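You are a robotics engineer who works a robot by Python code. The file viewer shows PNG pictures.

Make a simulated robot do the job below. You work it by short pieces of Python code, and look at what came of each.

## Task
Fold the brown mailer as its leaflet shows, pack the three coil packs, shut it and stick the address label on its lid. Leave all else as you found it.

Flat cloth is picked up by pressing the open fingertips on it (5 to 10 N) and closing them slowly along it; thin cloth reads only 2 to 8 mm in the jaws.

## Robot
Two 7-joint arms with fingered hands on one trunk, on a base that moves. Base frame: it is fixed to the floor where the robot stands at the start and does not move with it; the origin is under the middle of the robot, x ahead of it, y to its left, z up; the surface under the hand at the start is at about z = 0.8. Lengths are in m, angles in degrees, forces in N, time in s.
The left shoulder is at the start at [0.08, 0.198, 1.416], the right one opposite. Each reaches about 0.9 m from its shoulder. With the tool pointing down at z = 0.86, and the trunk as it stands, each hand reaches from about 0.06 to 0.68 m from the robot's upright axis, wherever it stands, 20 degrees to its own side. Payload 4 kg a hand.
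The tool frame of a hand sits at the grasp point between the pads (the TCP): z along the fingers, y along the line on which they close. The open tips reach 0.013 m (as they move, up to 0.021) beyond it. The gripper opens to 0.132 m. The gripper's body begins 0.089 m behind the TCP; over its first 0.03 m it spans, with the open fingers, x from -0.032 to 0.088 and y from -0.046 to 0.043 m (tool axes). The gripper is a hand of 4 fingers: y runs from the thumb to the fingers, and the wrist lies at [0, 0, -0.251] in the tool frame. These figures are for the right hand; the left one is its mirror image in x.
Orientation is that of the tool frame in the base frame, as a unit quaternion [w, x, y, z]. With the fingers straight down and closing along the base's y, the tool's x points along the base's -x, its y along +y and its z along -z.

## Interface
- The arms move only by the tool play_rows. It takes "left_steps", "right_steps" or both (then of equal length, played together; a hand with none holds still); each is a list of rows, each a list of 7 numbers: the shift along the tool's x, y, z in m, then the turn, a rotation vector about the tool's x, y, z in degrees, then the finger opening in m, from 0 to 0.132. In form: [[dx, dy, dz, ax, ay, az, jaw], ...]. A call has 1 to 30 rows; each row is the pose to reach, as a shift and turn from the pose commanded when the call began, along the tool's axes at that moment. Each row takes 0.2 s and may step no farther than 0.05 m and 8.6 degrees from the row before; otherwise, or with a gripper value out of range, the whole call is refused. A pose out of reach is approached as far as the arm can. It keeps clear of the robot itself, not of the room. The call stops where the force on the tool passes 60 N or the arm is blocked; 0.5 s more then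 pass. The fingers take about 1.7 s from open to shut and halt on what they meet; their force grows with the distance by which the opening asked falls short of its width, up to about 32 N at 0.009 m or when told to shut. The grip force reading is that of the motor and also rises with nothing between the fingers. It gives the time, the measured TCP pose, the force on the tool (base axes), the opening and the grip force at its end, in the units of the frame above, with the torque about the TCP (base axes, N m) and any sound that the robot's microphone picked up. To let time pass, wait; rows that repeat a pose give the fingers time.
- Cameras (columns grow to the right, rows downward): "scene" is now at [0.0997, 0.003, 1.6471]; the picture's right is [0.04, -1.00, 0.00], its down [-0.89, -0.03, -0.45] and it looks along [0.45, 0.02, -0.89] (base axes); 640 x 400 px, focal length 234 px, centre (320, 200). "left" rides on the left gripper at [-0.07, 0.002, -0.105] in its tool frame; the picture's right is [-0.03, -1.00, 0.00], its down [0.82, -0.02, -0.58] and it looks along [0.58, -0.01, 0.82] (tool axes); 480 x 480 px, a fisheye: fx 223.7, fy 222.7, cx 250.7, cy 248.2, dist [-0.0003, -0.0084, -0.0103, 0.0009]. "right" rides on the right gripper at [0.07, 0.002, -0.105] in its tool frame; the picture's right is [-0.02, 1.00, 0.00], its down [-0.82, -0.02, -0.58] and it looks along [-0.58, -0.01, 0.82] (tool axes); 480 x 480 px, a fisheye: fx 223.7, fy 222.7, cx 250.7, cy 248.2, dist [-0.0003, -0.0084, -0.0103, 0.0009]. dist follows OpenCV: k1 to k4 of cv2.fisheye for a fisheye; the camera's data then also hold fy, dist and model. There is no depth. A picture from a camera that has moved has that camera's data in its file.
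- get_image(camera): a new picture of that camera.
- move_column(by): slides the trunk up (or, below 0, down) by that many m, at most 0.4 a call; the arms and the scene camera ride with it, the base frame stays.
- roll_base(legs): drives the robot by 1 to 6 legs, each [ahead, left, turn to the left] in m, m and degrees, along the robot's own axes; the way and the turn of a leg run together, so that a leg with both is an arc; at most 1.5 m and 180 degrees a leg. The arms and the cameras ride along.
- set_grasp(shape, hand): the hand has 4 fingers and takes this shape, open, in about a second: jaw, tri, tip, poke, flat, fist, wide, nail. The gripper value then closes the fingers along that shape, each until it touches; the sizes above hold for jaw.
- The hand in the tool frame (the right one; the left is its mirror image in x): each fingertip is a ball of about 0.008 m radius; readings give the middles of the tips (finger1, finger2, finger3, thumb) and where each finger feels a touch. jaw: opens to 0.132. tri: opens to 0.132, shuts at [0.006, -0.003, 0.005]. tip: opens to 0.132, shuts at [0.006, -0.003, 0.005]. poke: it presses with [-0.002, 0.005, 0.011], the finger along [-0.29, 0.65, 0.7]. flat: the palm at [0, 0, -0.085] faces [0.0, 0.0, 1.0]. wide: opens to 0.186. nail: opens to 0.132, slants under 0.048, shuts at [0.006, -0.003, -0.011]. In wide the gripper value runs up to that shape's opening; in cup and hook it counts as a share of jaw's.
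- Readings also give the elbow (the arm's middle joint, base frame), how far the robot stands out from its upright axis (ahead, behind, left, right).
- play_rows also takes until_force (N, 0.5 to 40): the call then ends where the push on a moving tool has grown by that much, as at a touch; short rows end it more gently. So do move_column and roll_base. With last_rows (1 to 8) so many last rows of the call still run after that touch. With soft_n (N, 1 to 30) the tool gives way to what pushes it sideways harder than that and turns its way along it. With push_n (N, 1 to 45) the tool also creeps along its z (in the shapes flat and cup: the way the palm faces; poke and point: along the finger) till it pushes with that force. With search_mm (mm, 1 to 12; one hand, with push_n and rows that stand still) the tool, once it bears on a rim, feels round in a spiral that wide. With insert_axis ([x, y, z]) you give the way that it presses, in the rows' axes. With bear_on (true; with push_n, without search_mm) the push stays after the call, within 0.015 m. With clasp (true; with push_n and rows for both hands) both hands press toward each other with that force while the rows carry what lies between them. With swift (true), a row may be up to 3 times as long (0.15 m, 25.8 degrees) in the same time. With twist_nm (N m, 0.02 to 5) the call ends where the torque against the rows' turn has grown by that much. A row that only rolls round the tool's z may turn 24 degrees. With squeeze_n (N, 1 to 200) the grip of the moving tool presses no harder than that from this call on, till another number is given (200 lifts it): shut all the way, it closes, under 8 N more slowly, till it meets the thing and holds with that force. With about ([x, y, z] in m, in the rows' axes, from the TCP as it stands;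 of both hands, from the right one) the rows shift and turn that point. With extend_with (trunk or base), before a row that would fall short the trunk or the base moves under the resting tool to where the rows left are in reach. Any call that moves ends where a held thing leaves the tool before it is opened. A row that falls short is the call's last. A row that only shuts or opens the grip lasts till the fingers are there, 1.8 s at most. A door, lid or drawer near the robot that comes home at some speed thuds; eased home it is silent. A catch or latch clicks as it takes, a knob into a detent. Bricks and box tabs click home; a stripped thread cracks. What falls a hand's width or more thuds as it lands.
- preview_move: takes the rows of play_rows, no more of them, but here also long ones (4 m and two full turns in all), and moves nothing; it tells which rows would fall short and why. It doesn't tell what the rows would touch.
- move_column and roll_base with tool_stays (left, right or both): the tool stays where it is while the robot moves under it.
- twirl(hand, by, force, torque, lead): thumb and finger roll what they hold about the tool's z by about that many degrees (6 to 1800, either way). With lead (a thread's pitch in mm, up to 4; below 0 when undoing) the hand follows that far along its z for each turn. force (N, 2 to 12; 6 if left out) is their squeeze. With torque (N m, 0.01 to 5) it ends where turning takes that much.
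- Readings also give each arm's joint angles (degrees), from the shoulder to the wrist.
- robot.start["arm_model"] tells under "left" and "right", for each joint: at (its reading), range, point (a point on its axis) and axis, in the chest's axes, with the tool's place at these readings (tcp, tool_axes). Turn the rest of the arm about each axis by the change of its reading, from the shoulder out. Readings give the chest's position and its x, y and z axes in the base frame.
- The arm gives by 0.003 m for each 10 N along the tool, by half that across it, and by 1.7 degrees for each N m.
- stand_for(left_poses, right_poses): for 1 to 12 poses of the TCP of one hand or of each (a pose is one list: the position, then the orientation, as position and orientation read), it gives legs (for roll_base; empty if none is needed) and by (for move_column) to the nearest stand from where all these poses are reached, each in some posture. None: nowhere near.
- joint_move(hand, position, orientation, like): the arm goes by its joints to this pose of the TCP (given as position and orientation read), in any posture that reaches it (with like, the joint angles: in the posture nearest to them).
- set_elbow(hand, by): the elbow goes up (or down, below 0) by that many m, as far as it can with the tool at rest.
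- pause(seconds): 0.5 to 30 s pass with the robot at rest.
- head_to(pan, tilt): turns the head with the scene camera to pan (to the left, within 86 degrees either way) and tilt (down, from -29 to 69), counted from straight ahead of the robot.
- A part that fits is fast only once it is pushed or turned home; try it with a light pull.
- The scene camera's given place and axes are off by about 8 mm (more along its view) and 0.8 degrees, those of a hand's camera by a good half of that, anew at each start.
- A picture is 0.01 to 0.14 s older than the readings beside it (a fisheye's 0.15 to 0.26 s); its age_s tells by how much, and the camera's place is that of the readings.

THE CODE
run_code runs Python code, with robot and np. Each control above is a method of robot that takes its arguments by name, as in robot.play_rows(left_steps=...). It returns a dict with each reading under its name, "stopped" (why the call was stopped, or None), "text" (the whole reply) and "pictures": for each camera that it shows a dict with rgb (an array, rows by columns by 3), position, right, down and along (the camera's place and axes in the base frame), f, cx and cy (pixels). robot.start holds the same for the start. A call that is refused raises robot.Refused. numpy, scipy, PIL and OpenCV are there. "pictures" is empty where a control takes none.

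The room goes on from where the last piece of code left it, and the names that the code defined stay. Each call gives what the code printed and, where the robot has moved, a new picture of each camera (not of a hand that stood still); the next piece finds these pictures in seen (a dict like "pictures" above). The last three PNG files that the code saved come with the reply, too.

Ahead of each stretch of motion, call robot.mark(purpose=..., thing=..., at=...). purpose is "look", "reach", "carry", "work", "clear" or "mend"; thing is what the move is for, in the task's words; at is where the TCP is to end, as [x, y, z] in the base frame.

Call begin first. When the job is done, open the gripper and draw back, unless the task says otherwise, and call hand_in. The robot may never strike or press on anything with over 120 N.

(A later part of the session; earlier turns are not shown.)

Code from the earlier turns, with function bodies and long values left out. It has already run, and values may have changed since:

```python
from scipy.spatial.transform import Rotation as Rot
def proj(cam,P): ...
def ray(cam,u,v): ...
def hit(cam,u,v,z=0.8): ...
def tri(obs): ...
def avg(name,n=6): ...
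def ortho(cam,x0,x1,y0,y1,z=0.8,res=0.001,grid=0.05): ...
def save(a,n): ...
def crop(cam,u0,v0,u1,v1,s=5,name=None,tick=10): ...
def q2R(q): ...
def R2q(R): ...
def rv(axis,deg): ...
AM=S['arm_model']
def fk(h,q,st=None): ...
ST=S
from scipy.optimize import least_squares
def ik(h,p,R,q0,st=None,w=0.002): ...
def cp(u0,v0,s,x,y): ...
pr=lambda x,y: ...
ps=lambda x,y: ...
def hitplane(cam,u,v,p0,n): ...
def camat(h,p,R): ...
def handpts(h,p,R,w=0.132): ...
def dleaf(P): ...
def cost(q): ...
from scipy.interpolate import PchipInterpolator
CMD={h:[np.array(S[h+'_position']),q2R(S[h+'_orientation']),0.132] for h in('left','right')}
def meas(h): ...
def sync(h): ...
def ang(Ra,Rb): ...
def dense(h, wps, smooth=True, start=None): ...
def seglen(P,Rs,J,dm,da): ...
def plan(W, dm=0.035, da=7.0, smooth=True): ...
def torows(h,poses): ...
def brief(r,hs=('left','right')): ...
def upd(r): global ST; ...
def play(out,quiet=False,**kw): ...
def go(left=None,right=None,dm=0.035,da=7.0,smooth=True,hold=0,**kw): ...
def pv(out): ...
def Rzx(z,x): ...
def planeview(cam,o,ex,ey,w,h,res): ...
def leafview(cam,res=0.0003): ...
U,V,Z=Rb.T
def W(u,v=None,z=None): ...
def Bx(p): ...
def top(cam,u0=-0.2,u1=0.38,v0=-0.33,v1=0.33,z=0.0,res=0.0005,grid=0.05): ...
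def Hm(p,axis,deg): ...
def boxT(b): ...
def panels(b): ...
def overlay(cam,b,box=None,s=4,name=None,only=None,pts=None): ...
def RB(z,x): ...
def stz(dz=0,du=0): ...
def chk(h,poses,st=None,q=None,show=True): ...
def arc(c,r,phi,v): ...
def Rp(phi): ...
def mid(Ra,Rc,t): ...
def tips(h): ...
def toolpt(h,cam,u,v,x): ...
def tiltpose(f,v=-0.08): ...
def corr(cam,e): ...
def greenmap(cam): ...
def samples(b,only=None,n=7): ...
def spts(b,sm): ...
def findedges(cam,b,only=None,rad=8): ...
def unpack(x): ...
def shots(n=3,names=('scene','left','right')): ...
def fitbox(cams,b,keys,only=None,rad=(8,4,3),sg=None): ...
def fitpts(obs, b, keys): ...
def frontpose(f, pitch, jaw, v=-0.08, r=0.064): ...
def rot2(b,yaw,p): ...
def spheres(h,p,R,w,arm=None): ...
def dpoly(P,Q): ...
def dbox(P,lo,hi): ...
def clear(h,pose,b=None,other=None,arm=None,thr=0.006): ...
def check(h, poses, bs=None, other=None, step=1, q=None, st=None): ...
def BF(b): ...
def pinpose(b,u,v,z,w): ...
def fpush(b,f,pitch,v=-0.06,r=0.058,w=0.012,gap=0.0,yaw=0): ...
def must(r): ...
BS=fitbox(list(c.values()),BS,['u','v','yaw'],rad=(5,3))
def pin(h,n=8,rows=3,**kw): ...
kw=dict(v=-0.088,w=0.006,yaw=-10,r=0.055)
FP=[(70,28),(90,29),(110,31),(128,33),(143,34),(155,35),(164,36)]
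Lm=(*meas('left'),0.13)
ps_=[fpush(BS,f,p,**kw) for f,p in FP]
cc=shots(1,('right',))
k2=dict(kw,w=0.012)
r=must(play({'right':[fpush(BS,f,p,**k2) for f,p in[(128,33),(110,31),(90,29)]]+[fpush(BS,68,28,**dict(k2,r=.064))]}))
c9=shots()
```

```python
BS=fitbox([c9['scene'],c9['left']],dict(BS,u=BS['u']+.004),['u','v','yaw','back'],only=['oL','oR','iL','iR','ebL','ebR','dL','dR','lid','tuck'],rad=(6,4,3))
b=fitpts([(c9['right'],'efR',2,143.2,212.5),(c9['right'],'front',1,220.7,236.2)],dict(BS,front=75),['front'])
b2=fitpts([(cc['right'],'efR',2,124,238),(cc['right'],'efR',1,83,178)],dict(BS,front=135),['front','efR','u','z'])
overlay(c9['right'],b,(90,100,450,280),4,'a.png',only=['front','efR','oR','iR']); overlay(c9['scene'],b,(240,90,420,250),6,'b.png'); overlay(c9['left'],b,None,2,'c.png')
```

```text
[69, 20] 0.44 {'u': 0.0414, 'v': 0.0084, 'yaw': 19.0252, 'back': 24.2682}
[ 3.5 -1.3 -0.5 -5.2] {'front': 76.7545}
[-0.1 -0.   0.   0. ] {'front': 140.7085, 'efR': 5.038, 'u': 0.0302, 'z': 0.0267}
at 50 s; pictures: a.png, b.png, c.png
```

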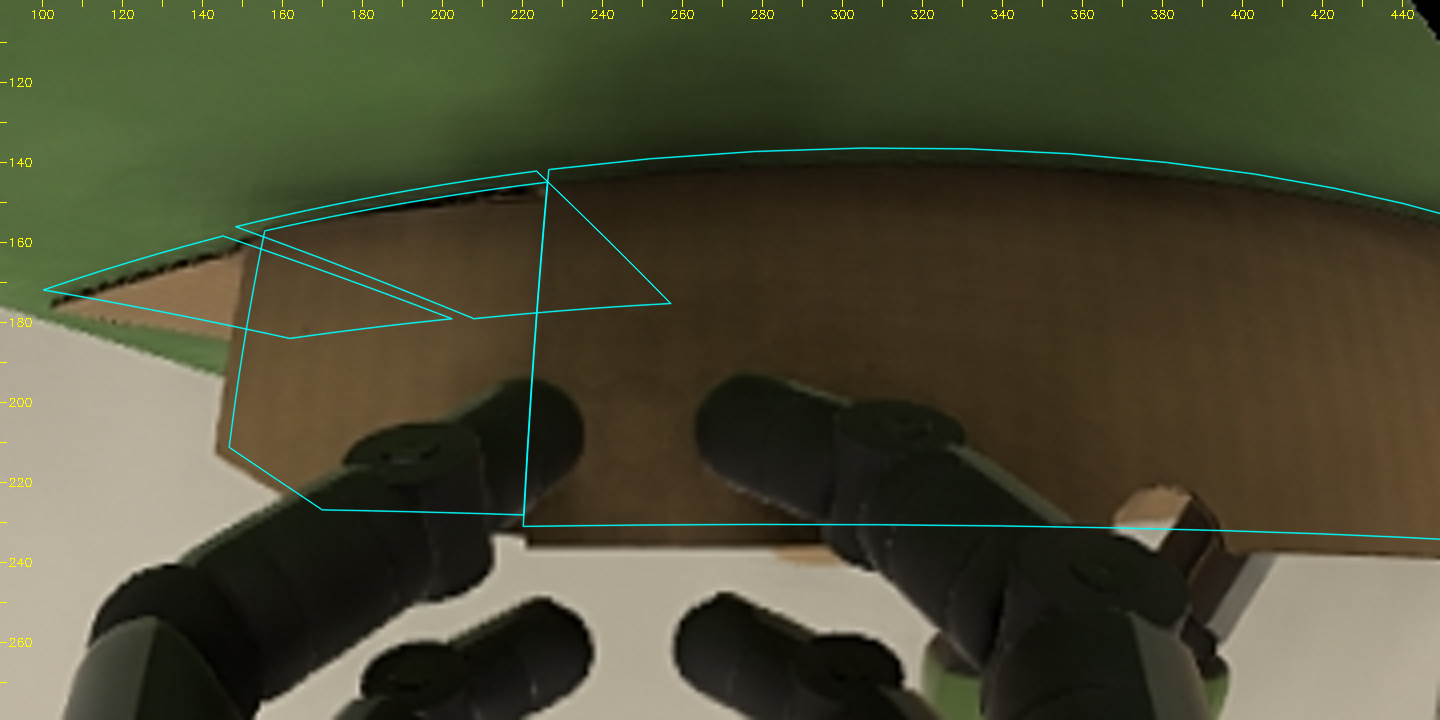

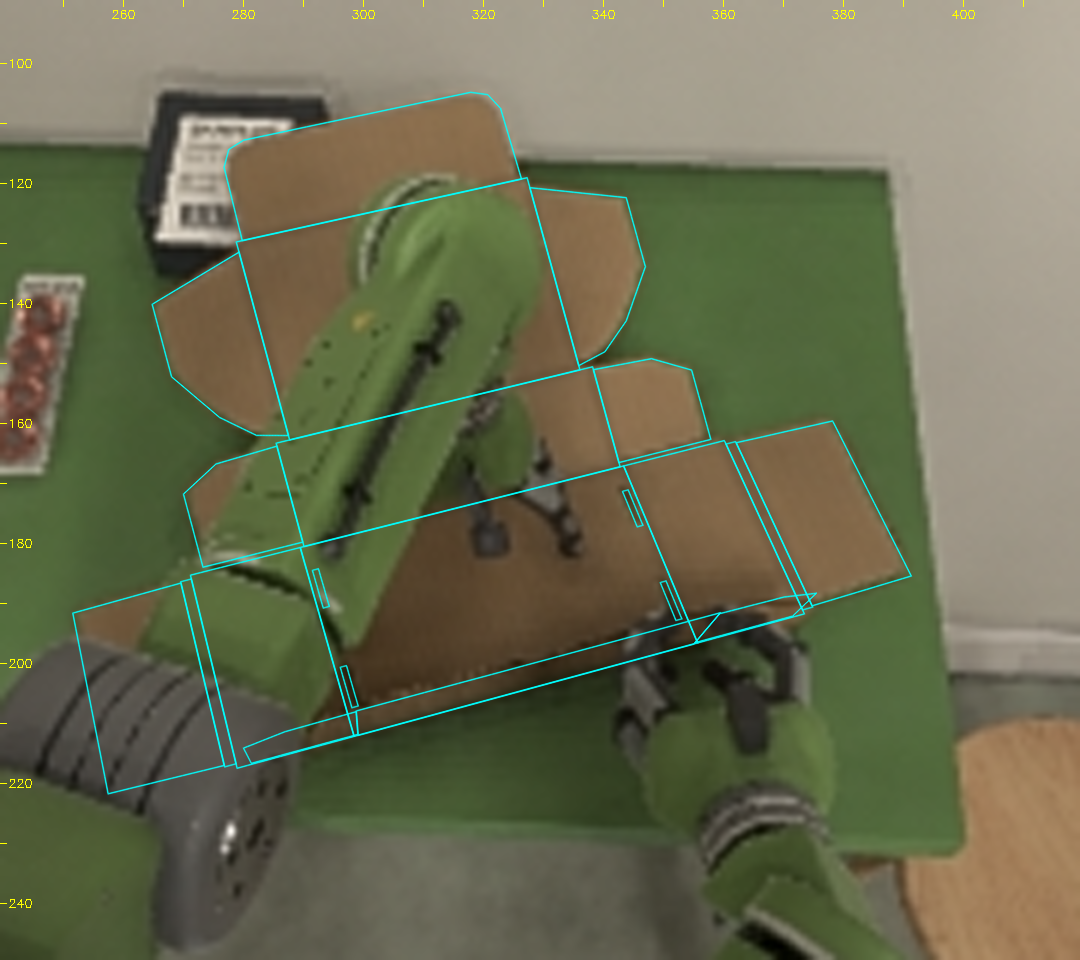

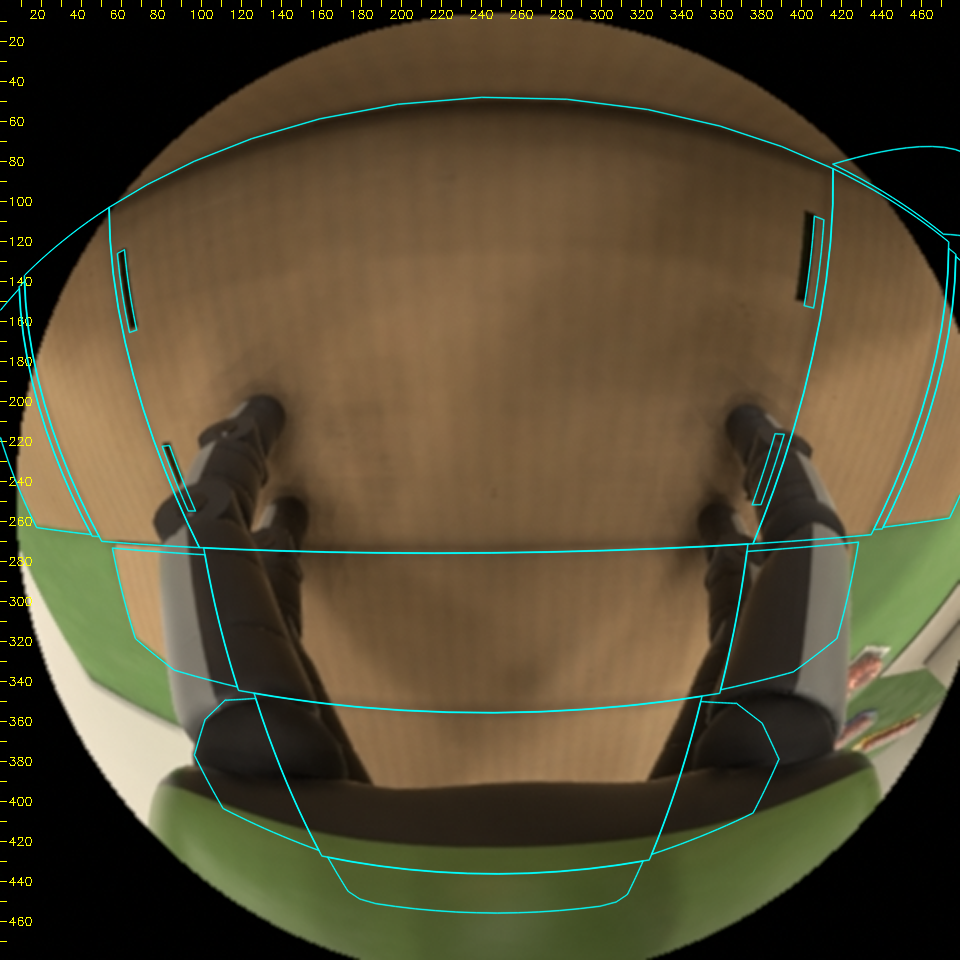

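```python
BS['front']=78
BT=dict(BS,u=-0.079,v=0.005,yaw=0.)
def lidpose(b,f,r,v,eps,tau,w=0.006,gap=0.0):
    F,R0=BF(b); a=np.radians(f); er=np.array([np.cos(a),0,np.sin(a)]); n=np.array([-np.sin(a),0,np.cos(a)]); ev=np.array([0,1.,0])
    e,t=np.radians(eps),np.radians(tau)
    back=np.cos(e)*(-np.cos(t)*ev+np.sin(t)*er)+np.sin(e)*n
    R=R0@Rzx(-back,n); c=F(np.array([.07,v,.001])+er*r-n*(.0105+gap))
    return (c-R@np.array([.018,0,.005]),R,w)
K=np.array([[24,.165,-.147,28,-25,.012],[33,.163,-.143,23,-20,.009],[45,.158,-.135,15,-10,.005],[65,.145,-.11,0,10,.001],[85,.125,-.085,-15,25,0],[110,.11,-.08,-25,25,0],[143,.10,-.08,-35,20,0]])
kf_=PchipInterpolator(K[:,0],K[:,1:])
def lp(b,f): r,v,e,t,g=kf_(f); return lidpose(b,f,r,v,e,t,gap=g)
def sidepin(b,z,s=1,w=0.068):
    f,R=BF(b); return (f(.014,s*.226,z),R@Rzx([0,0,-1],[0,1,0]),w)
fs=[24,33,45,55,65,75,85,97,110,122,133,143]
for dz in(0,-0.05):
    st=stz(dz)
    check('right',[lidpose(BT,24,.16,-.185,28,-25,gap=-.008)]+[lp(BT,f) for f in fs],[BT]+[dict(BT,back=f) for f in fs],sidepin(BT,.016),q=np.array([-20,10,20,50,60,-80,60]),st=st)
    check('left',[sidepin(BT,.016)],dict(BT,back=140),st=st)
```

```text
0 r [ 0.139 -0.192  0.049]  [ 24  35  -3  30 106 -89 -21] []
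1 r [ 0.151 -0.154  0.033] e0.1 [ 19  46 -12  19 108 -82 -33] ['table/dist 0', 'dR/mid -5']
2 r [ 0.143 -0.149  0.059] e0.7 [ 20  47 -12  19 114 -91 -40] ['dR/mid -4']
3 r [ 0.124 -0.139  0.089] e1.7 [  21   49  -12   19  118 -105  -46] ['dR/mid -3']
4 r [ 0.103 -0.126  0.108] e2.0 [  20   52  -12   19  117 -116  -50] ['dR/mid -3']
5 r [ 0.079 -0.11   0.121] e1.5 [  17   55  -12   19  115 -125  -53] ['lid/tip 4', 'dR/mid -0']
6 r [ 0.054 -0.093  0.125] e0.5 [  14   57  -12   19  110 -132  -57] ['lid/tip 1', 'dR/tip 1']
7 r [ 0.031 -0.08   0.123]  [  11   76  -26    4   96 -121  -81] ['lid/tip 1', 'dR/dist 2']
8 r [ 0.006 -0.075  0.12 ] e1.6 [  10   76  -26    2   93 -121  -93] ['lid/tip 0', 'dR/dist 3']
9 r [-0.019 -0.072  0.113] e3.7 [   9   75  -26    2   91 -121 -104] ['lid/tip 0', 'dR/dist 4']
10 r [-0.04  -0.071  0.104] e5.6 [   9   74  -26    2   89 -119 -116] ['lid/tip -0', 'dR/dist 4']
11 r [-0.056 -0.07   0.093] e7.0 [   9   72  -26    2   87 -117 -128] ['lid/tip -0', 'dR/dist 5']
12 r [-0.07  -0.069  0.082] e8.2 [  10   70  -26    2   86 -115 -141] ['lid/tip -0', 'dR/dist 6']
0 l [-0.065  0.231  0.016]  [   5  -18   43   74   43 -123   38] ['table/tip 2', 'iL/tip -1']
0 r [ 0.139 -0.192  0.049]  [ 24  22   9  46 104 -93  -5] []
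1 r [ 0.151 -0.154  0.033]  [ 20  24   7  43 103 -86 -10] ['table/dist 0', 'dR/mid -5']
2 r [ 0.143 -0.149  0.059]  [ 21  29   3  39 113 -95 -20] ['dR/mid -4']
3 r [ 0.124 -0.139  0.089]  [  21   42   -4   27  122 -112  -33] ['dR/mid -3']
4 r [ 0.103 -0.126  0.108] e0.1 [  19   55  -12   19  122 -123  -42] ['dR/mid -3']
5 r [ 0.079 -0.11   0.121]  [  17   64  -14    9  117 -130  -53] ['lid/tip 4', 'dR/mid -0']
6 r [ 0.054 -0.093  0.125] e0.1 [  13   79  -26    2  106 -127  -68] ['lid/tip 1', 'dR/tip 1']
7 r [ 0.031 -0.08   0.123] e1.4 [  11   81  -26    2  101 -129  -74] ['lid/tip 1', 'dR/dist 2']
8 r [ 0.006 -0.075  0.12 ] e3.2 [   9   80  -26    2   99 -131  -84] ['lid/tip 0', 'dR/dist 3']
9 r [-0.019 -0.072  0.113] e5.4 [   9   79  -26    2   97 -130  -95] ['lid/tip 0', 'dR/dist 4']
10 r [-0.04  -0.071  0.104] e7.3 [   8   78  -26    2   94 -129 -107] ['lid/tip -0', 'dR/dist 4']
11 r [-0.056 -0.07   0.093] e8.8 [   9   76  -26    2   92 -127 -119] ['lid/tip -0', 'dR/dist 5']
12 r [-0.07  -0.069  0.082] e10.1 [   9   74  -26    2   91 -124 -131] ['lid/tip -0', 'dR/dist 6']
0 l [-0.065  0.231  0.016]  [   5  -23   57   71   48 -132   43] ['table/tip 2', 'iL/tip -1']
at 50 s; pictures: none, as the robot has not moved
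```

```python
def ik(h,p,R,q0,st=None,w=0.003):
    rg=np.array(AM[h]['range']); q0=np.clip(q0,rg[:,0]+1,rg[:,1]-1); qn=q0.copy(); qn[2]=0.5*q0[2]+0.5*28; qn[3]=0.7*q0[3]+0.3*75
    def f(q):
        a,B,_=fk(h,q,st); return np.r_[(a-p)*100,Rot.from_matrix(B.T@R).as_rotvec()*20,w*(q-qn)]
    s=least_squares(f,q0,bounds=(rg[:,0],rg[:,1])); return s.x,np.linalg.norm(s.fun[:6])
st=stz(0,0.07)
check('right',[lidpose(BT,24,.16,-.185,28,-25,gap=-.008)]+[lp(BT,f) for f in fs],[BT]+[dict(BT,back=f) for f in fs],sidepin(BT,.016),q=np.array([-20,10,20,50,60,-80,60]),st=st)
check('left',[sidepin(BT,.016)],dict(BT,back=140),st=st)
# the pull
def lerpb(a,b_,t,ty=None): return dict(a,u=a['u']+(b_['u']-a['u'])*t,v=a['v']+(b_['v']-a['v'])*t,yaw=a['yaw']+(b_['yaw']-a['yaw'])*(t if ty is None else ty))
pull=[pinpose(BS,0.0,.002,.024,.124),pinpose(BS,-.0445,-.012,.023,.12)]+[pinpose(lerpb(BS,BT,t,min(1,t*1.12)),-.0445,-.012,.023,.12) for t in(.3,.6,.9,1)]
sync('right')
Raway=lidpose(BT,24,.16,-.185,28,-25)[1]
Rw=[(W(-.075,-.17,.10),mid(CMD['right'][1],Raway,.15),.006),(W(-.08,-.23,.13),mid(CMD['right'][1],Raway,.3),.006)]+[(W(-.08,-.23,.13)+(W(-.0,-.26,.12)-W(-.08,-.23,.13))*t,mid(CMD['right'][1],Raway,.3+.7*t),.006) for t in(.3,.6,.9,1)]
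o=plan({'left':pull,'right':Rw},dm=0.02,da=8)
print(len(o['left']))
check('right',o['right'],BS,o['left'],2); check('left',o['left'],None,None,3)
print(robot.preview_move(**{h+'_steps':torows(h,o[h]) for h in o})['text'])
```

```text
0 r [ 0.139 -0.192  0.049]  [ 28  12  10  52 105 -97  -8] []
1 r [ 0.151 -0.154  0.033]  [ 23  12   9  48 104 -89 -14] ['table/dist 0', 'dR/mid -5']
2 r [ 0.143 -0.149  0.059]  [ 24  16   8  43 114 -99 -23] ['dR/mid -4']
3 r [ 0.124 -0.139  0.089]  [  24   24    5   36  122 -116  -31] ['dR/mid -3']
4 r [ 0.103 -0.126  0.108]  [  22   27    6   34  126 -129  -34] ['dR/mid -3']
5 r [ 0.079 -0.11   0.121]  [  19   25   11   37  129 -141  -31] ['lid/tip 4', 'dR/mid -0']
6 r [ 0.054 -0.093  0.125]  [  15   20   18   43  130 -152  -27] ['lid/tip 1', 'dR/tip 1']
7 r [ 0.031 -0.08   0.123]  [  13   13   23   50  133 -160  -24] ['lid/tip 1', 'dR/dist 2']
8 r [ 0.006 -0.075  0.12 ]  [  12    6   27   57  135 -164  -28] ['lid/tip 0', 'dR/dist 3']
9 r [-0.019 -0.072  0.113]  [  11   -1   26   70  133 -164  -36] ['lid/tip 0', 'dR/dist 4']
10 r [-0.04  -0.071  0.104]  [  11   -5   23   81  127 -160  -48] ['lid/tip -0', 'dR/dist 4']
11 r [-0.056 -0.07   0.093]  [  11   -9   21   88  119 -154  -63] ['lid/tip -0', 'dR/dist 5']
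12 r [-0.07  -0.069  0.082]  [  12  -14   20   93  111 -147  -79] ['lid/tip -0', 'dR/dist 6']
0 l [-0.065  0.231  0.016]  [   7  -30   41   89   44 -125   37] ['table/tip 2', 'iL/tip -1']
20
0 r [-0.049 -0.122  0.078]  [-16 -47  30 102  -6 -31 -61] []
2 r [-0.069 -0.153  0.092]  [ -1 -53  35 106  25 -38 -82] []
4 r [-0.079 -0.189  0.11 ]  [ 17 -56  41 107  50 -58 -90] []
6 r [-0.081 -0.227  0.129]  [ 32 -53  48 104  65 -82 -81] []
8 r [-0.072 -0.234  0.129]  [ 35 -46  49  99  73 -95 -63] []
10 r [-0.057 -0.238  0.127]  [  37  -37   48   92   81 -105  -45] []
12 r [-0.045 -0.243  0.126]  [  38  -29   44   86   90 -113  -29] []
14 r [-0.032 -0.248  0.124]  [  40  -20   39   79   98 -118  -14] []
16 r [-0.019 -0.253  0.122]  [  41  -13   34   73  106 -120   -2] []
18 r [-0.006 -0.258  0.121]  [  42   -6   29   67  112 -121    9] []
19 r [ 0.   -0.26  0.12]  [  42   -3   27   63  114 -120   13] []
0 l [0.063 0.032 0.013]  [ -19   24   18   48   36 -110  -18] ['table/tip -1']
3 l [0.041 0.011 0.024]  [ -22   20   20   54   39 -116  -10] []
6 l [ 0.008 -0.016  0.023]  [ -26   15   22   59   40 -119   -4] []
9 l [-0.023 -0.016  0.023]  [ -28    9   24   66   42 -123   -5] []
12 l [-0.054 -0.012  0.023]  [ -30    2   27   72   44 -126   -6] []
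15 l [-0.084 -0.009  0.023]  [ -31   -4   29   77   46 -128   -8] []
18 l [-0.114 -0.007  0.023]  [ -33  -10   30   82   47 -129  -10] []
19 l [-0.123 -0.007  0.023]  [ -34  -11   31   83   47 -130   -9] []
right hand would fall short: row 5, 6, 7, 8, 9, 10, 11, 12, 13, 14, 15, 16, 17, 18, 19, 20 (row 5: the arm would meet the robot's body; short by 0.023 m and 6.0 degrees; another posture of the arm reaches the last pose; with extend_with the robot looks for a place from which the rows are in reach)
left fingertips at the last pose, as now bent (base frame): [[0.285, -0.141, 0.817], [0.32, -0.133, 0.816], [0.286, 0.009, 0.817], [0.251, 0.001, 0.817]]
right fingertips at the last pose, as now bent (base frame): [[0.478, -0.272, 0.941], [0.487, -0.285, 0.908], [0.462, -0.279, 0.898], [0.452, -0.265, 0.931]]
at 50 s; pictures: scene
```

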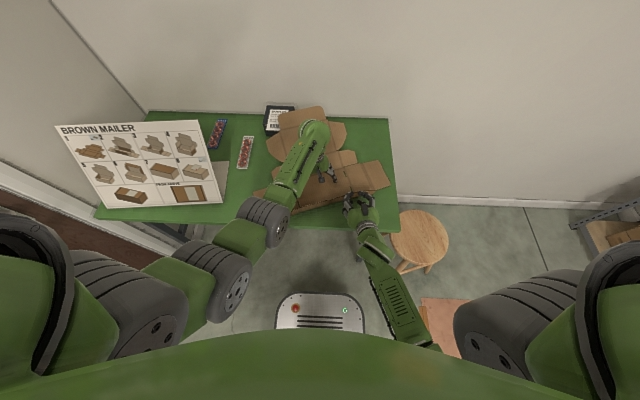

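```python
K=np.array([[24,.168,-.147,28,-25,.010],[33,.165,-.143,23,-20,.008],[45,.158,-.135,16,-10,.005],[65,.145,-.112,8,5,.002],[85,.125,-.09,4,18,0],[110,.11,-.082,-6,25,0],[143,.10,-.08,-28,25,0]])
kf_=PchipInterpolator(K[:,0],K[:,1:])
check('right',[lp(BT,f) for f in fs],[dict(BT,back=f) for f in fs],sidepin(BT,.016),q=np.array([-20,10,20,50,60,-80,60]),st=st)
R0_=CMD['right'][1]
Rw=[(W(-.045,-.13,.12),mid(R0_,Raway,.05),.006),(W(-.01,-.18,.135),mid(R0_,Raway,.25),.006)]+[(W(-.01,-.18,.135)+(W(.05,-.23,.10)-W(-.01,-.18,.135))*t,mid(R0_,Raway,.25+.75*t),.006) for t in(.3,.6,.9,1)]
o=plan({'left':pull,'right':Rw},dm=0.02,da=8)
n=len(o['left']); print(n)
bl=[]
for p,R,j in o['left']:
    t=np.clip((Bx(pull[1][0])[0]-Bx(p)[0])/(Bx(pull[1][0])[0]-Bx(pull[-1][0])[0]),0,1); bl.append(lerpb(BS,BT,t,min(1,t*1.12)))
check('right',o['right'],bl,o['left'],2); check('left',o['left'],bl,None,3)
print(robot.preview_move(**{h+'_steps':torows(h,o[h]) for h in o})['text'])
```

```text
0 r [ 0.153 -0.154  0.036]  [ 23  13   7  50 104 -89 -13] ['table/dist 4', 'dR/mid -7']
1 r [ 0.144 -0.149  0.061]  [ 24  16   7  44 114 -99 -22] ['dR/mid -6']
2 r [ 0.124 -0.14   0.089]  [  24   22    6   38  122 -115  -30] ['dR/mid -3']
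3 r [ 0.103 -0.128  0.108]  [  23   20   10   41  125 -125  -32] ['dR/mid -4']
4 r [ 0.079 -0.114  0.12 ]  [  22   14   15   48  126 -132  -33] ['dR/mid -4']
5 r [ 0.054 -0.101  0.125]  [  20    6   20   59  124 -134  -36] ['lid/dist 0', 'dR/prox -7']
6 r [ 0.03  -0.091  0.125]  [  19   -1   22   69  121 -135  -41] ['lid/dist -2', 'dR/prox -8']
7 r [ 0.005 -0.085  0.122]  [  19   -8   24   77  118 -135  -50] ['lid/mid -1', 'dR/prox -2']
8 r [-0.02  -0.08   0.115]  [  19  -13   25   83  116 -136  -60] ['lid/tip 0', 'dR/dist 0']
9 r [-0.04  -0.077  0.106]  [  18  -16   26   86  114 -137  -71] ['lid/tip -0', 'dR/dist 2']
10 r [-0.057 -0.074  0.095]  [  17  -19   26   90  110 -136  -81] ['lid/tip -0', 'dR/dist 3']
11 r [-0.07  -0.071  0.083]  [  15  -23   27   93  103 -134  -90] ['lid/tip -0', 'dR/dist 4']
20
0 r [-0.04  -0.114  0.094]  [-18 -46  31 103 -10 -34 -57] []
2 r [-0.045 -0.132  0.121]  [-10 -52  39 106   8 -40 -69] []
4 r [-0.026 -0.163  0.132]  [  5 -49  44 103  36 -57 -74] []
6 r [-0.007 -0.183  0.135]  [ 14 -41  47  98  51 -73 -65] []
8 r [ 0.002 -0.19   0.129]  [ 19 -34  45  93  62 -85 -52] []
10 r [ 0.01  -0.197  0.123]  [ 23 -27  42  88  72 -93 -39] []
12 r [ 0.019 -0.204  0.118]  [  27  -19   39   82   81 -100  -27] []
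14 r [ 0.028 -0.212  0.113]  [  30  -12   34   75   90 -104  -17] []
16 r [ 0.037 -0.219  0.108]  [  32   -5   29   68   98 -107   -7] []
18 r [ 0.046 -0.226  0.103]  [  34    1   24   61  105 -108    1] []
19 r [ 0.05 -0.23  0.1 ]  [  34    4   22   57  108 -108    4] []
0 l [0.058 0.027 0.015]  [ -19   23   19   49   36 -111  -17] ['table/tip 1', 'base/tip -2']
3 l [ 0.028 -0.002  0.024]  [ -24   18   21   56   39 -117   -8] []
6 l [-0.002 -0.017  0.023]  [ -27   13   23   61   41 -120   -4] ['front/tip 1']
9 l [-0.031 -0.015  0.023]  [ -28    7   25   67   43 -123   -5] ['front/tip 1']
12 l [-0.059 -0.012  0.023]  [ -30    1   27   73   45 -126   -7] ['front/tip 1']
15 l [-0.087 -0.009  0.023]  [ -31   -4   29   78   46 -128   -9] ['front/tip 1']
18 l [-0.115 -0.007  0.023]  [ -33  -10   30   82   47 -129  -10] ['front/tip 1']
19 l [-0.123 -0.007  0.023]  [ -34  -11   31   83   47 -130   -9] ['front/tip 1']
every row is in reach
left fingertips at the last pose, as now bent (base frame): [[0.285, -0.141, 0.817], [0.32, -0.133, 0.816], [0.286, 0.009, 0.817], [0.251, 0.001, 0.817]]
right fingertips at the last pose, as now bent (base frame): [[0.52, -0.231, 0.921], [0.529, -0.244, 0.888], [0.504, -0.238, 0.878], [0.494, -0.224, 0.911]]
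at 50 s; pictures: scene
```

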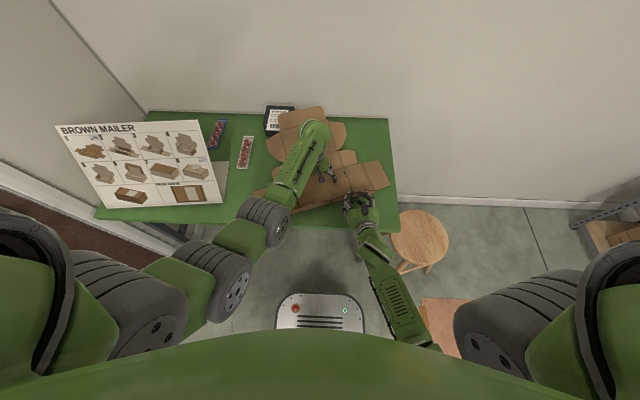

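```python
import re
def run(out,**kw):
    # play, and go on after a mere 'held thing left' notice
    for _ in range(3):
        n=len(next(iter(out.values()))); k=int(np.ceil(n/30)); sz=int(np.ceil(n/k)); done=True
        for i in range(0,n,sz):
            part={h:out[h][i:i+sz] for h in out}; r=play(part,quiet=True,**kw)
            if r['stopped']:
                print('!!',r['stopped'])
                if 'held thing' not in r['stopped']: brief(r,list(out)); raise RuntimeError(r['stopped'])
                row=int(re.search(r'row (\d+)',r['stopped']).group(1)); cand=range(max(0,row-4),min(row+1,len(part[list(out)[0]])))
                j=min(cand,key=lambda j:sum(np.linalg.norm(part[h][j][0]-CMD[h][0])+ang(part[h][j][1],CMD[h][1])*.003 for h in out))
                j=min(i+j+1,n-1); first=plan({h:[out[h][j]] for h in out},dm=.045,da=8)
                out={h:first[h]+out[h][j+1:] for h in out}; done=False; break
        if done: break
    brief(r,list(out)); return r
pl=CMD['left'][0].copy(); pl[2]=0.821
pull=[(pl,CMD['left'][1],.13),pinpose(BS,0.0,.002,.024,.13),pinpose(BS,-.0445,-.012,.023,.13)]+[pinpose(lerpb(BS,BT,t,min(1,t*1.12)),-.0445,-.012,.023,.13) for t in(.3,.6,.9,1)]
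Rw=[(W(-.04,-.115,.095),mid(R0_,Raway,.02),.006)]+Rw
o=plan({'left':pull,'right':Rw},dm=0.018,da=8)
robot.mark(purpose="carry",thing="brown mailer",at=pull[-1][0].tolist())
r=run(o)
c10=shots()
BS=fitbox(list(c10.values()),BT,['u','v','yaw','back'],only=['oL','oR','iL','iR','ebL','ebR','dL','dR','lid','tuck'],rad=(12,6,4,3))
overlay(c10['right'],BS,None,2,'a.png'); overlay(c10['scene'],BS,(240,110,420,270),6,'b.png'); overlay(c10['left'],BS,None,2,'c.png')
```

```text
t 55.6 stopped: None
  left p [ 0.286  -0.0668  0.8211] err [-1.1 -1.2 -1.9] 0.5 F [0.4, 0.3, 0.2] T [0.01, -0.01, 0.0] w 0.1297 g 0.1 q [ -35.  -18.   46.   73.   44. -126.  -10.]
  right p [ 0.5078 -0.2418  0.9013] err [-0.1  0.2  1.3] 0.2 F [0.6, 0.4, 0.1] T [0.0, -0.01, 0.02] w 0.0045 g 0.1 q [  34.   -3.   38.   45.  108. -107.    1.]
  * left joints allow a turn about the tool's z of [170.0, -190.0]
  * right joints allow a turn about the tool's z of [180.0, -180.0]
[96, 18, 39] 0.48 {'u': -0.078, 'v': 0.0058, 'yaw': -0.0722, 'back': 23.4935}
at 56 s; pictures: scene, right, left, a.png, b.png, c.png
```

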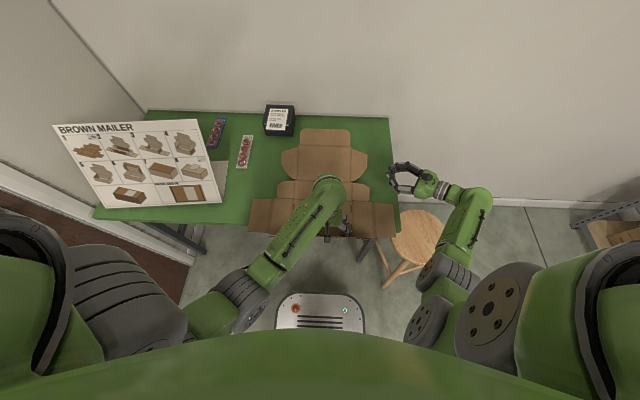

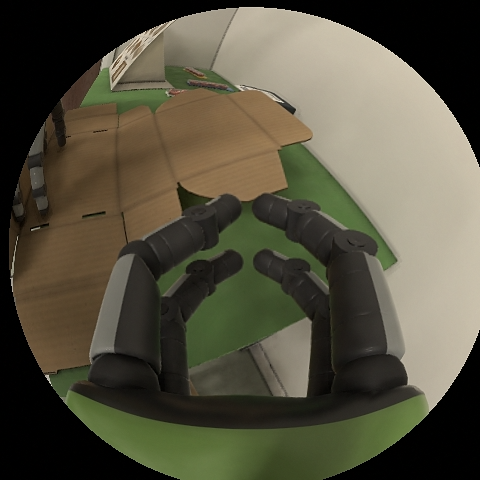

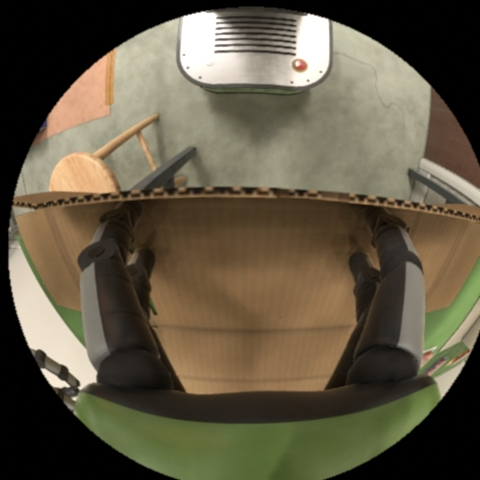

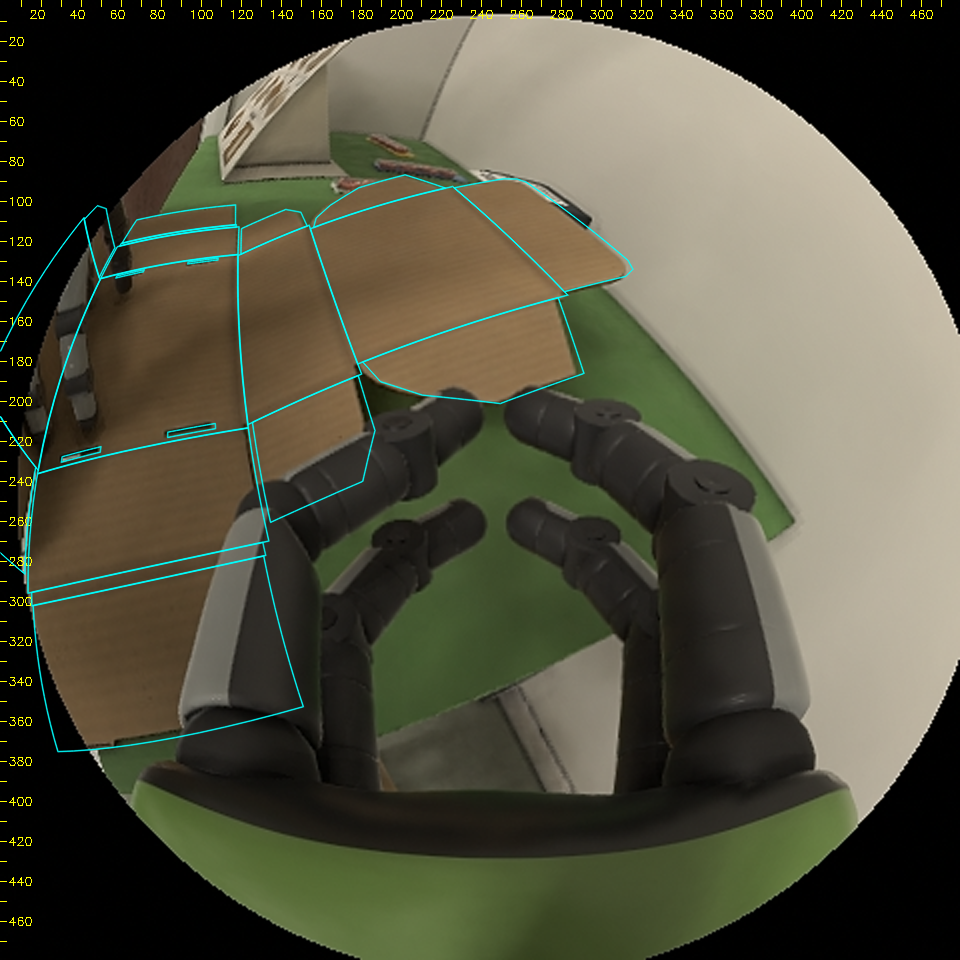

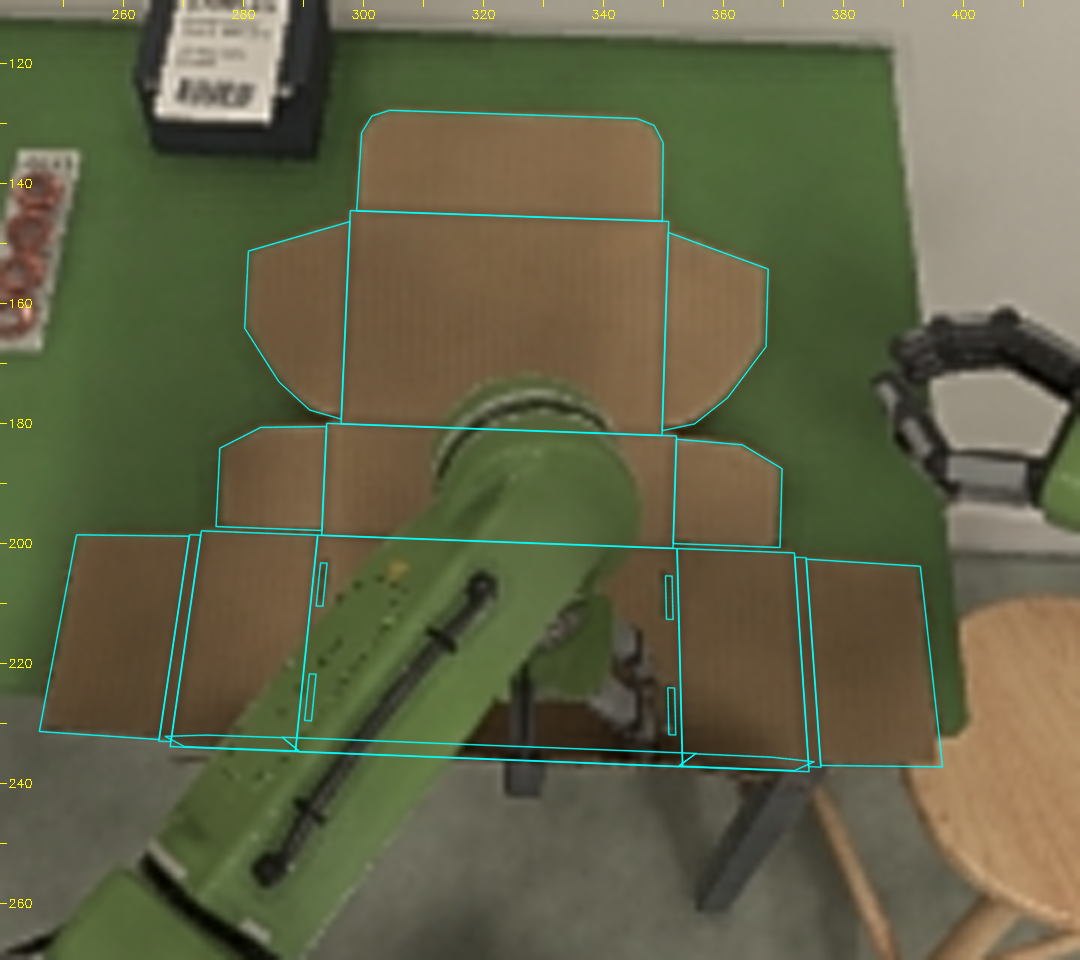

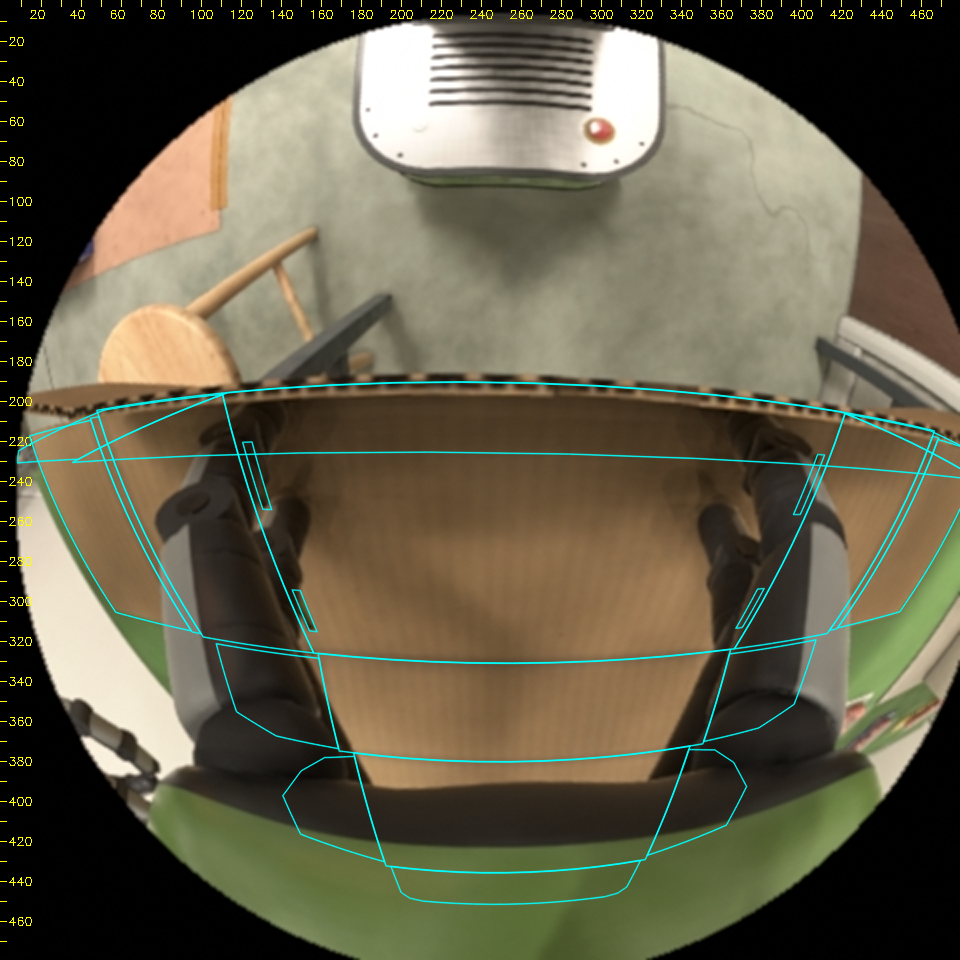

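```python
BS['front']=70
robot.mark(purpose="reach",thing="brown mailer",at=W(0.12,-0.23,0.10).tolist())
r=must(upd(robot.roll_base(legs=[[0.07,0,0]])))
for h in CMD: sync(h)
brief(r); print(r['chest position'],r['robot x, y, heading'])
c11=shots()
BS=fitbox(list(c11.values()),BS,['u','v','yaw','back'],only=['oL','oR','iL','iR','ebL','ebR','dL','dR','lid','tuck'],rad=(6,4,3))
def sidepin(b,z,w=0.068):
    f,R=BF(b); return (f(.016,.224,z),R@Rzx([0,-np.tan(np.radians(22)),-1],[0,1,0]),w)
sp=sidepin(BS,.028); f_,_=BF(BS)
Lw=[(f_(.018,.07,.05),mid(CMD['left'][1],sp[1],.15),.11),(f_(.01,.18,.05),mid(CMD['left'][1],sp[1],.7),.08),sp]
a0=lidpose(BS,24,.168,-.185,28,-25,gap=-.008)
Rw=[(a0[0]+Z*.02-V*.015,a0[1],.006),a0,lp(BS,24)]
o=plan({'left':Lw,'right':Rw},da=8)
check('left',o['left'],BS,None,2); check('right',o['right'],BS,None,3)
check('left',[sidepin(BS,.0225)]*5,[dict(BS,back=f) for f in(90,105,120,130,140)])
print(robot.preview_move(**{h+'_steps':torows(h,o[h]) for h in o})['text'])
```

```text
t 57.4 stopped: None
  left p [ 0.3555 -0.0488  0.8214] err [0. 0. 0.] 0.0 F [-0.3, 0.0, 0.1] T [0.01, 0.0, -0.01] w 0.1297 g 0.1 q [ -35.  -18.   46.   73.   44. -126.  -10.]
  right p [ 0.5793 -0.2209  0.9011] err [0. 0. 0.] 0.0 F [0.1, -0.3, 0.0] T [-0.01, -0.01, 0.0] w 0.0045 g 0.0 q [  34.   -3.   38.   45.  108. -107.    2.]
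[-0.0098, -0.1279, 1.3468] [-0.0164, -0.1259, 13.7]
[89, 19, 29] 0.46 {'u': -0.0785, 'v': 0.0064, 'yaw': -0.3455, 'back': 23.9934}
0 l [-0.056  0.028  0.036]  [ -29  -22   45   80   49 -132   -7] []
2 l [-0.061  0.084  0.05 ]  [ -19  -25   44   88   57 -139   -1] []
4 l [-0.065  0.122  0.05 ]  [  -9  -27   43   91   63 -142    7] []
6 l [-0.068  0.154  0.05 ]  [   0  -28   42   92   69 -144   15] []
8 l [-0.068  0.182  0.05 ]  [   9  -27   42   91   74 -146   24] []
10 l [-0.065  0.208  0.044]  [  17  -25   40   90   76 -145   31] []
12 l [-0.061  0.23   0.028]  [  23  -23   36   88   76 -141   36] ['iL/tip 5']
0 r [ 0.135 -0.217  0.088]  [  32    2   29   48  107 -104    0] []
3 r [ 0.146 -0.203  0.067]  [ 30   8  18  51 106 -99  -4] []
6 r [ 0.145 -0.198  0.059]  [ 29   8  16  51 105 -98  -6] []
9 r [ 0.146 -0.188  0.05 ]  [ 28   9  15  50 105 -96  -8] ['dR/tip 5']
12 r [ 0.153 -0.154  0.036]  [ 23   9  14  48 104 -89 -12] ['table/dist 4', 'dR/mid -7']
0 l [-0.061  0.23   0.022]  [  23  -32   55   73   68 -130   27] ['table/tip 2', 'iL/tip -1']
1 l [-0.061  0.23   0.022]  [  23  -30   49   77   70 -133   29] ['table/tip 2', 'iL/tip -1']
2 l [-0.061  0.23   0.022]  [  23  -27   45   81   71 -135   31] ['table/tip 2', 'iL/tip -1']
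3 l [-0.061  0.23   0.022]  [  23  -26   42   83   72 -136   32] ['table/tip 2', 'iL/tip -1']
4 l [-0.061  0.23   0.022]  [  23  -25   39   85   73 -137   33] ['table/tip 2', 'iL/tip -1']
every row is in reach
left fingertips at the last pose, as now bent (base frame): [[0.366, 0.178, 0.831], [0.359, 0.211, 0.818], [0.217, 0.177, 0.817], [0.224, 0.144, 0.83]]
right fingertips at the last pose, as now bent (base frame): [[0.595, -0.135, 0.855], [0.606, -0.15, 0.823], [0.586, -0.145, 0.815], [0.577, -0.131, 0.848]]
at 57 s; pictures: scene, right, left
```

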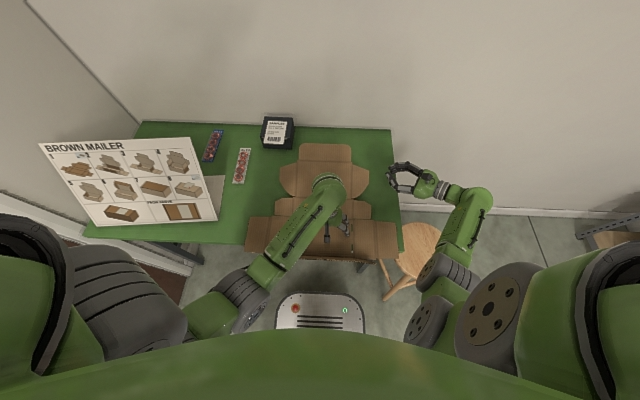

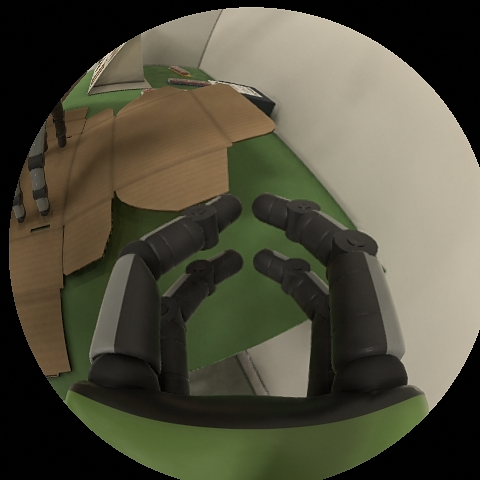

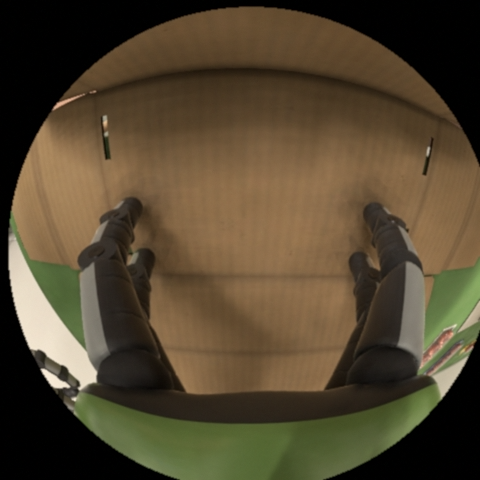

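```python
robot.mark(purpose="reach",thing="brown mailer",at=sidepin(BS,.0135)[0].tolist())
o=plan({'left':Lw,'right':[(a0[0]+Z*.03-V*.02-U*.008,a0[1],.006),(a0[0]+Z*.012-V*.012,a0[1],.006),a0]},da=8)
o['left']+=[sidepin(BS,z) for z in(.023,.019,.016,.014)]; o['right']+=[o['right'][-1]]*4
r=run(o)
a1=lidpose(BS,24,.168,-.165,28,-25,gap=.003)
robot.mark(purpose="work",thing="brown mailer",at=lp(BS,143)[0].tolist())
ps_=[a1,lp(BS,26)]+[lp(BS,f) for f in np.arange(30,76,4.5)]
print([round(ang(a[1],b_[1]),1) for a,b_ in zip(ps_,ps_[1:])])
if r['left_wrist_force'][2]>14:
    r=run({'right':ps_})
    c=shots(2)
    overlay(c['right'],dict(BS,back=75),None,2,'a.png'); overlay(c['scene'],dict(BS,back=75),(230,120,450,290),5,'b.png'); overlay(c['left'],dict(BS,back=75),None,2,'c.png')
    print(ST['left_wrist_force'])
```

```text
t 61.9 stopped: None
  left p [0.2948 0.1822 0.8237] err [2.4 2.5 9.7] 0.8 F [2.9, -3.7, 23.6] T [0.2, 0.38, 0.13] w 0.067 g 0.0 q [  23.  -35.   62.   68.   66. -128.   25.]
  right p [ 0.5899 -0.1831  0.8535] err [-1.8 -0.7  1. ] 0.2 F [-0.2, -0.4, -0.3] T [0.03, 0.01, 0.01] w 0.0045 g 0.0 q [ 29.   4.  29.  39. 105. -96. -10.]
  * left_touch [None, [0.0225, 0.044, 0.0142], [0.0235, -0.0396, 0.0137], None]
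  * left joints allow a turn about the tool's z of [210.0, -110.0]
  * right joints allow a turn about the tool's z of [190.0, -160.0]
[np.float64(2.8), np.float64(5.7), np.float64(6.6), np.float64(7.0), np.float64(6.9), np.float64(6.4), np.float64(6.2), np.float64(6.0), np.float64(5.8), np.float64(5.6), np.float64(5.6), np.float64(5.5)]
t 65.0 stopped: None
  right p [ 0.4821 -0.1163  0.9259] err [ 0.8 -1.1  0.6] 0.1 F [1.3, 0.0, -1.2] T [0.06, 0.05, 0.01] w 0.0056 g 0.1 q [  21.   -0.   32.   52.  124. -134.  -36.]
  * left_touch [None, None, [0.0227, -0.0477, 0.015], None]
  * right_touch [[0.0254, 0.0389, -0.0267], None, None, None]
  * right joints allow a turn about the tool's z of [230.0, -140.0]
[5.4, -0.3, 23.1]
at 65 s; pictures: scene, right, left, a.png, b.png, c.png
```

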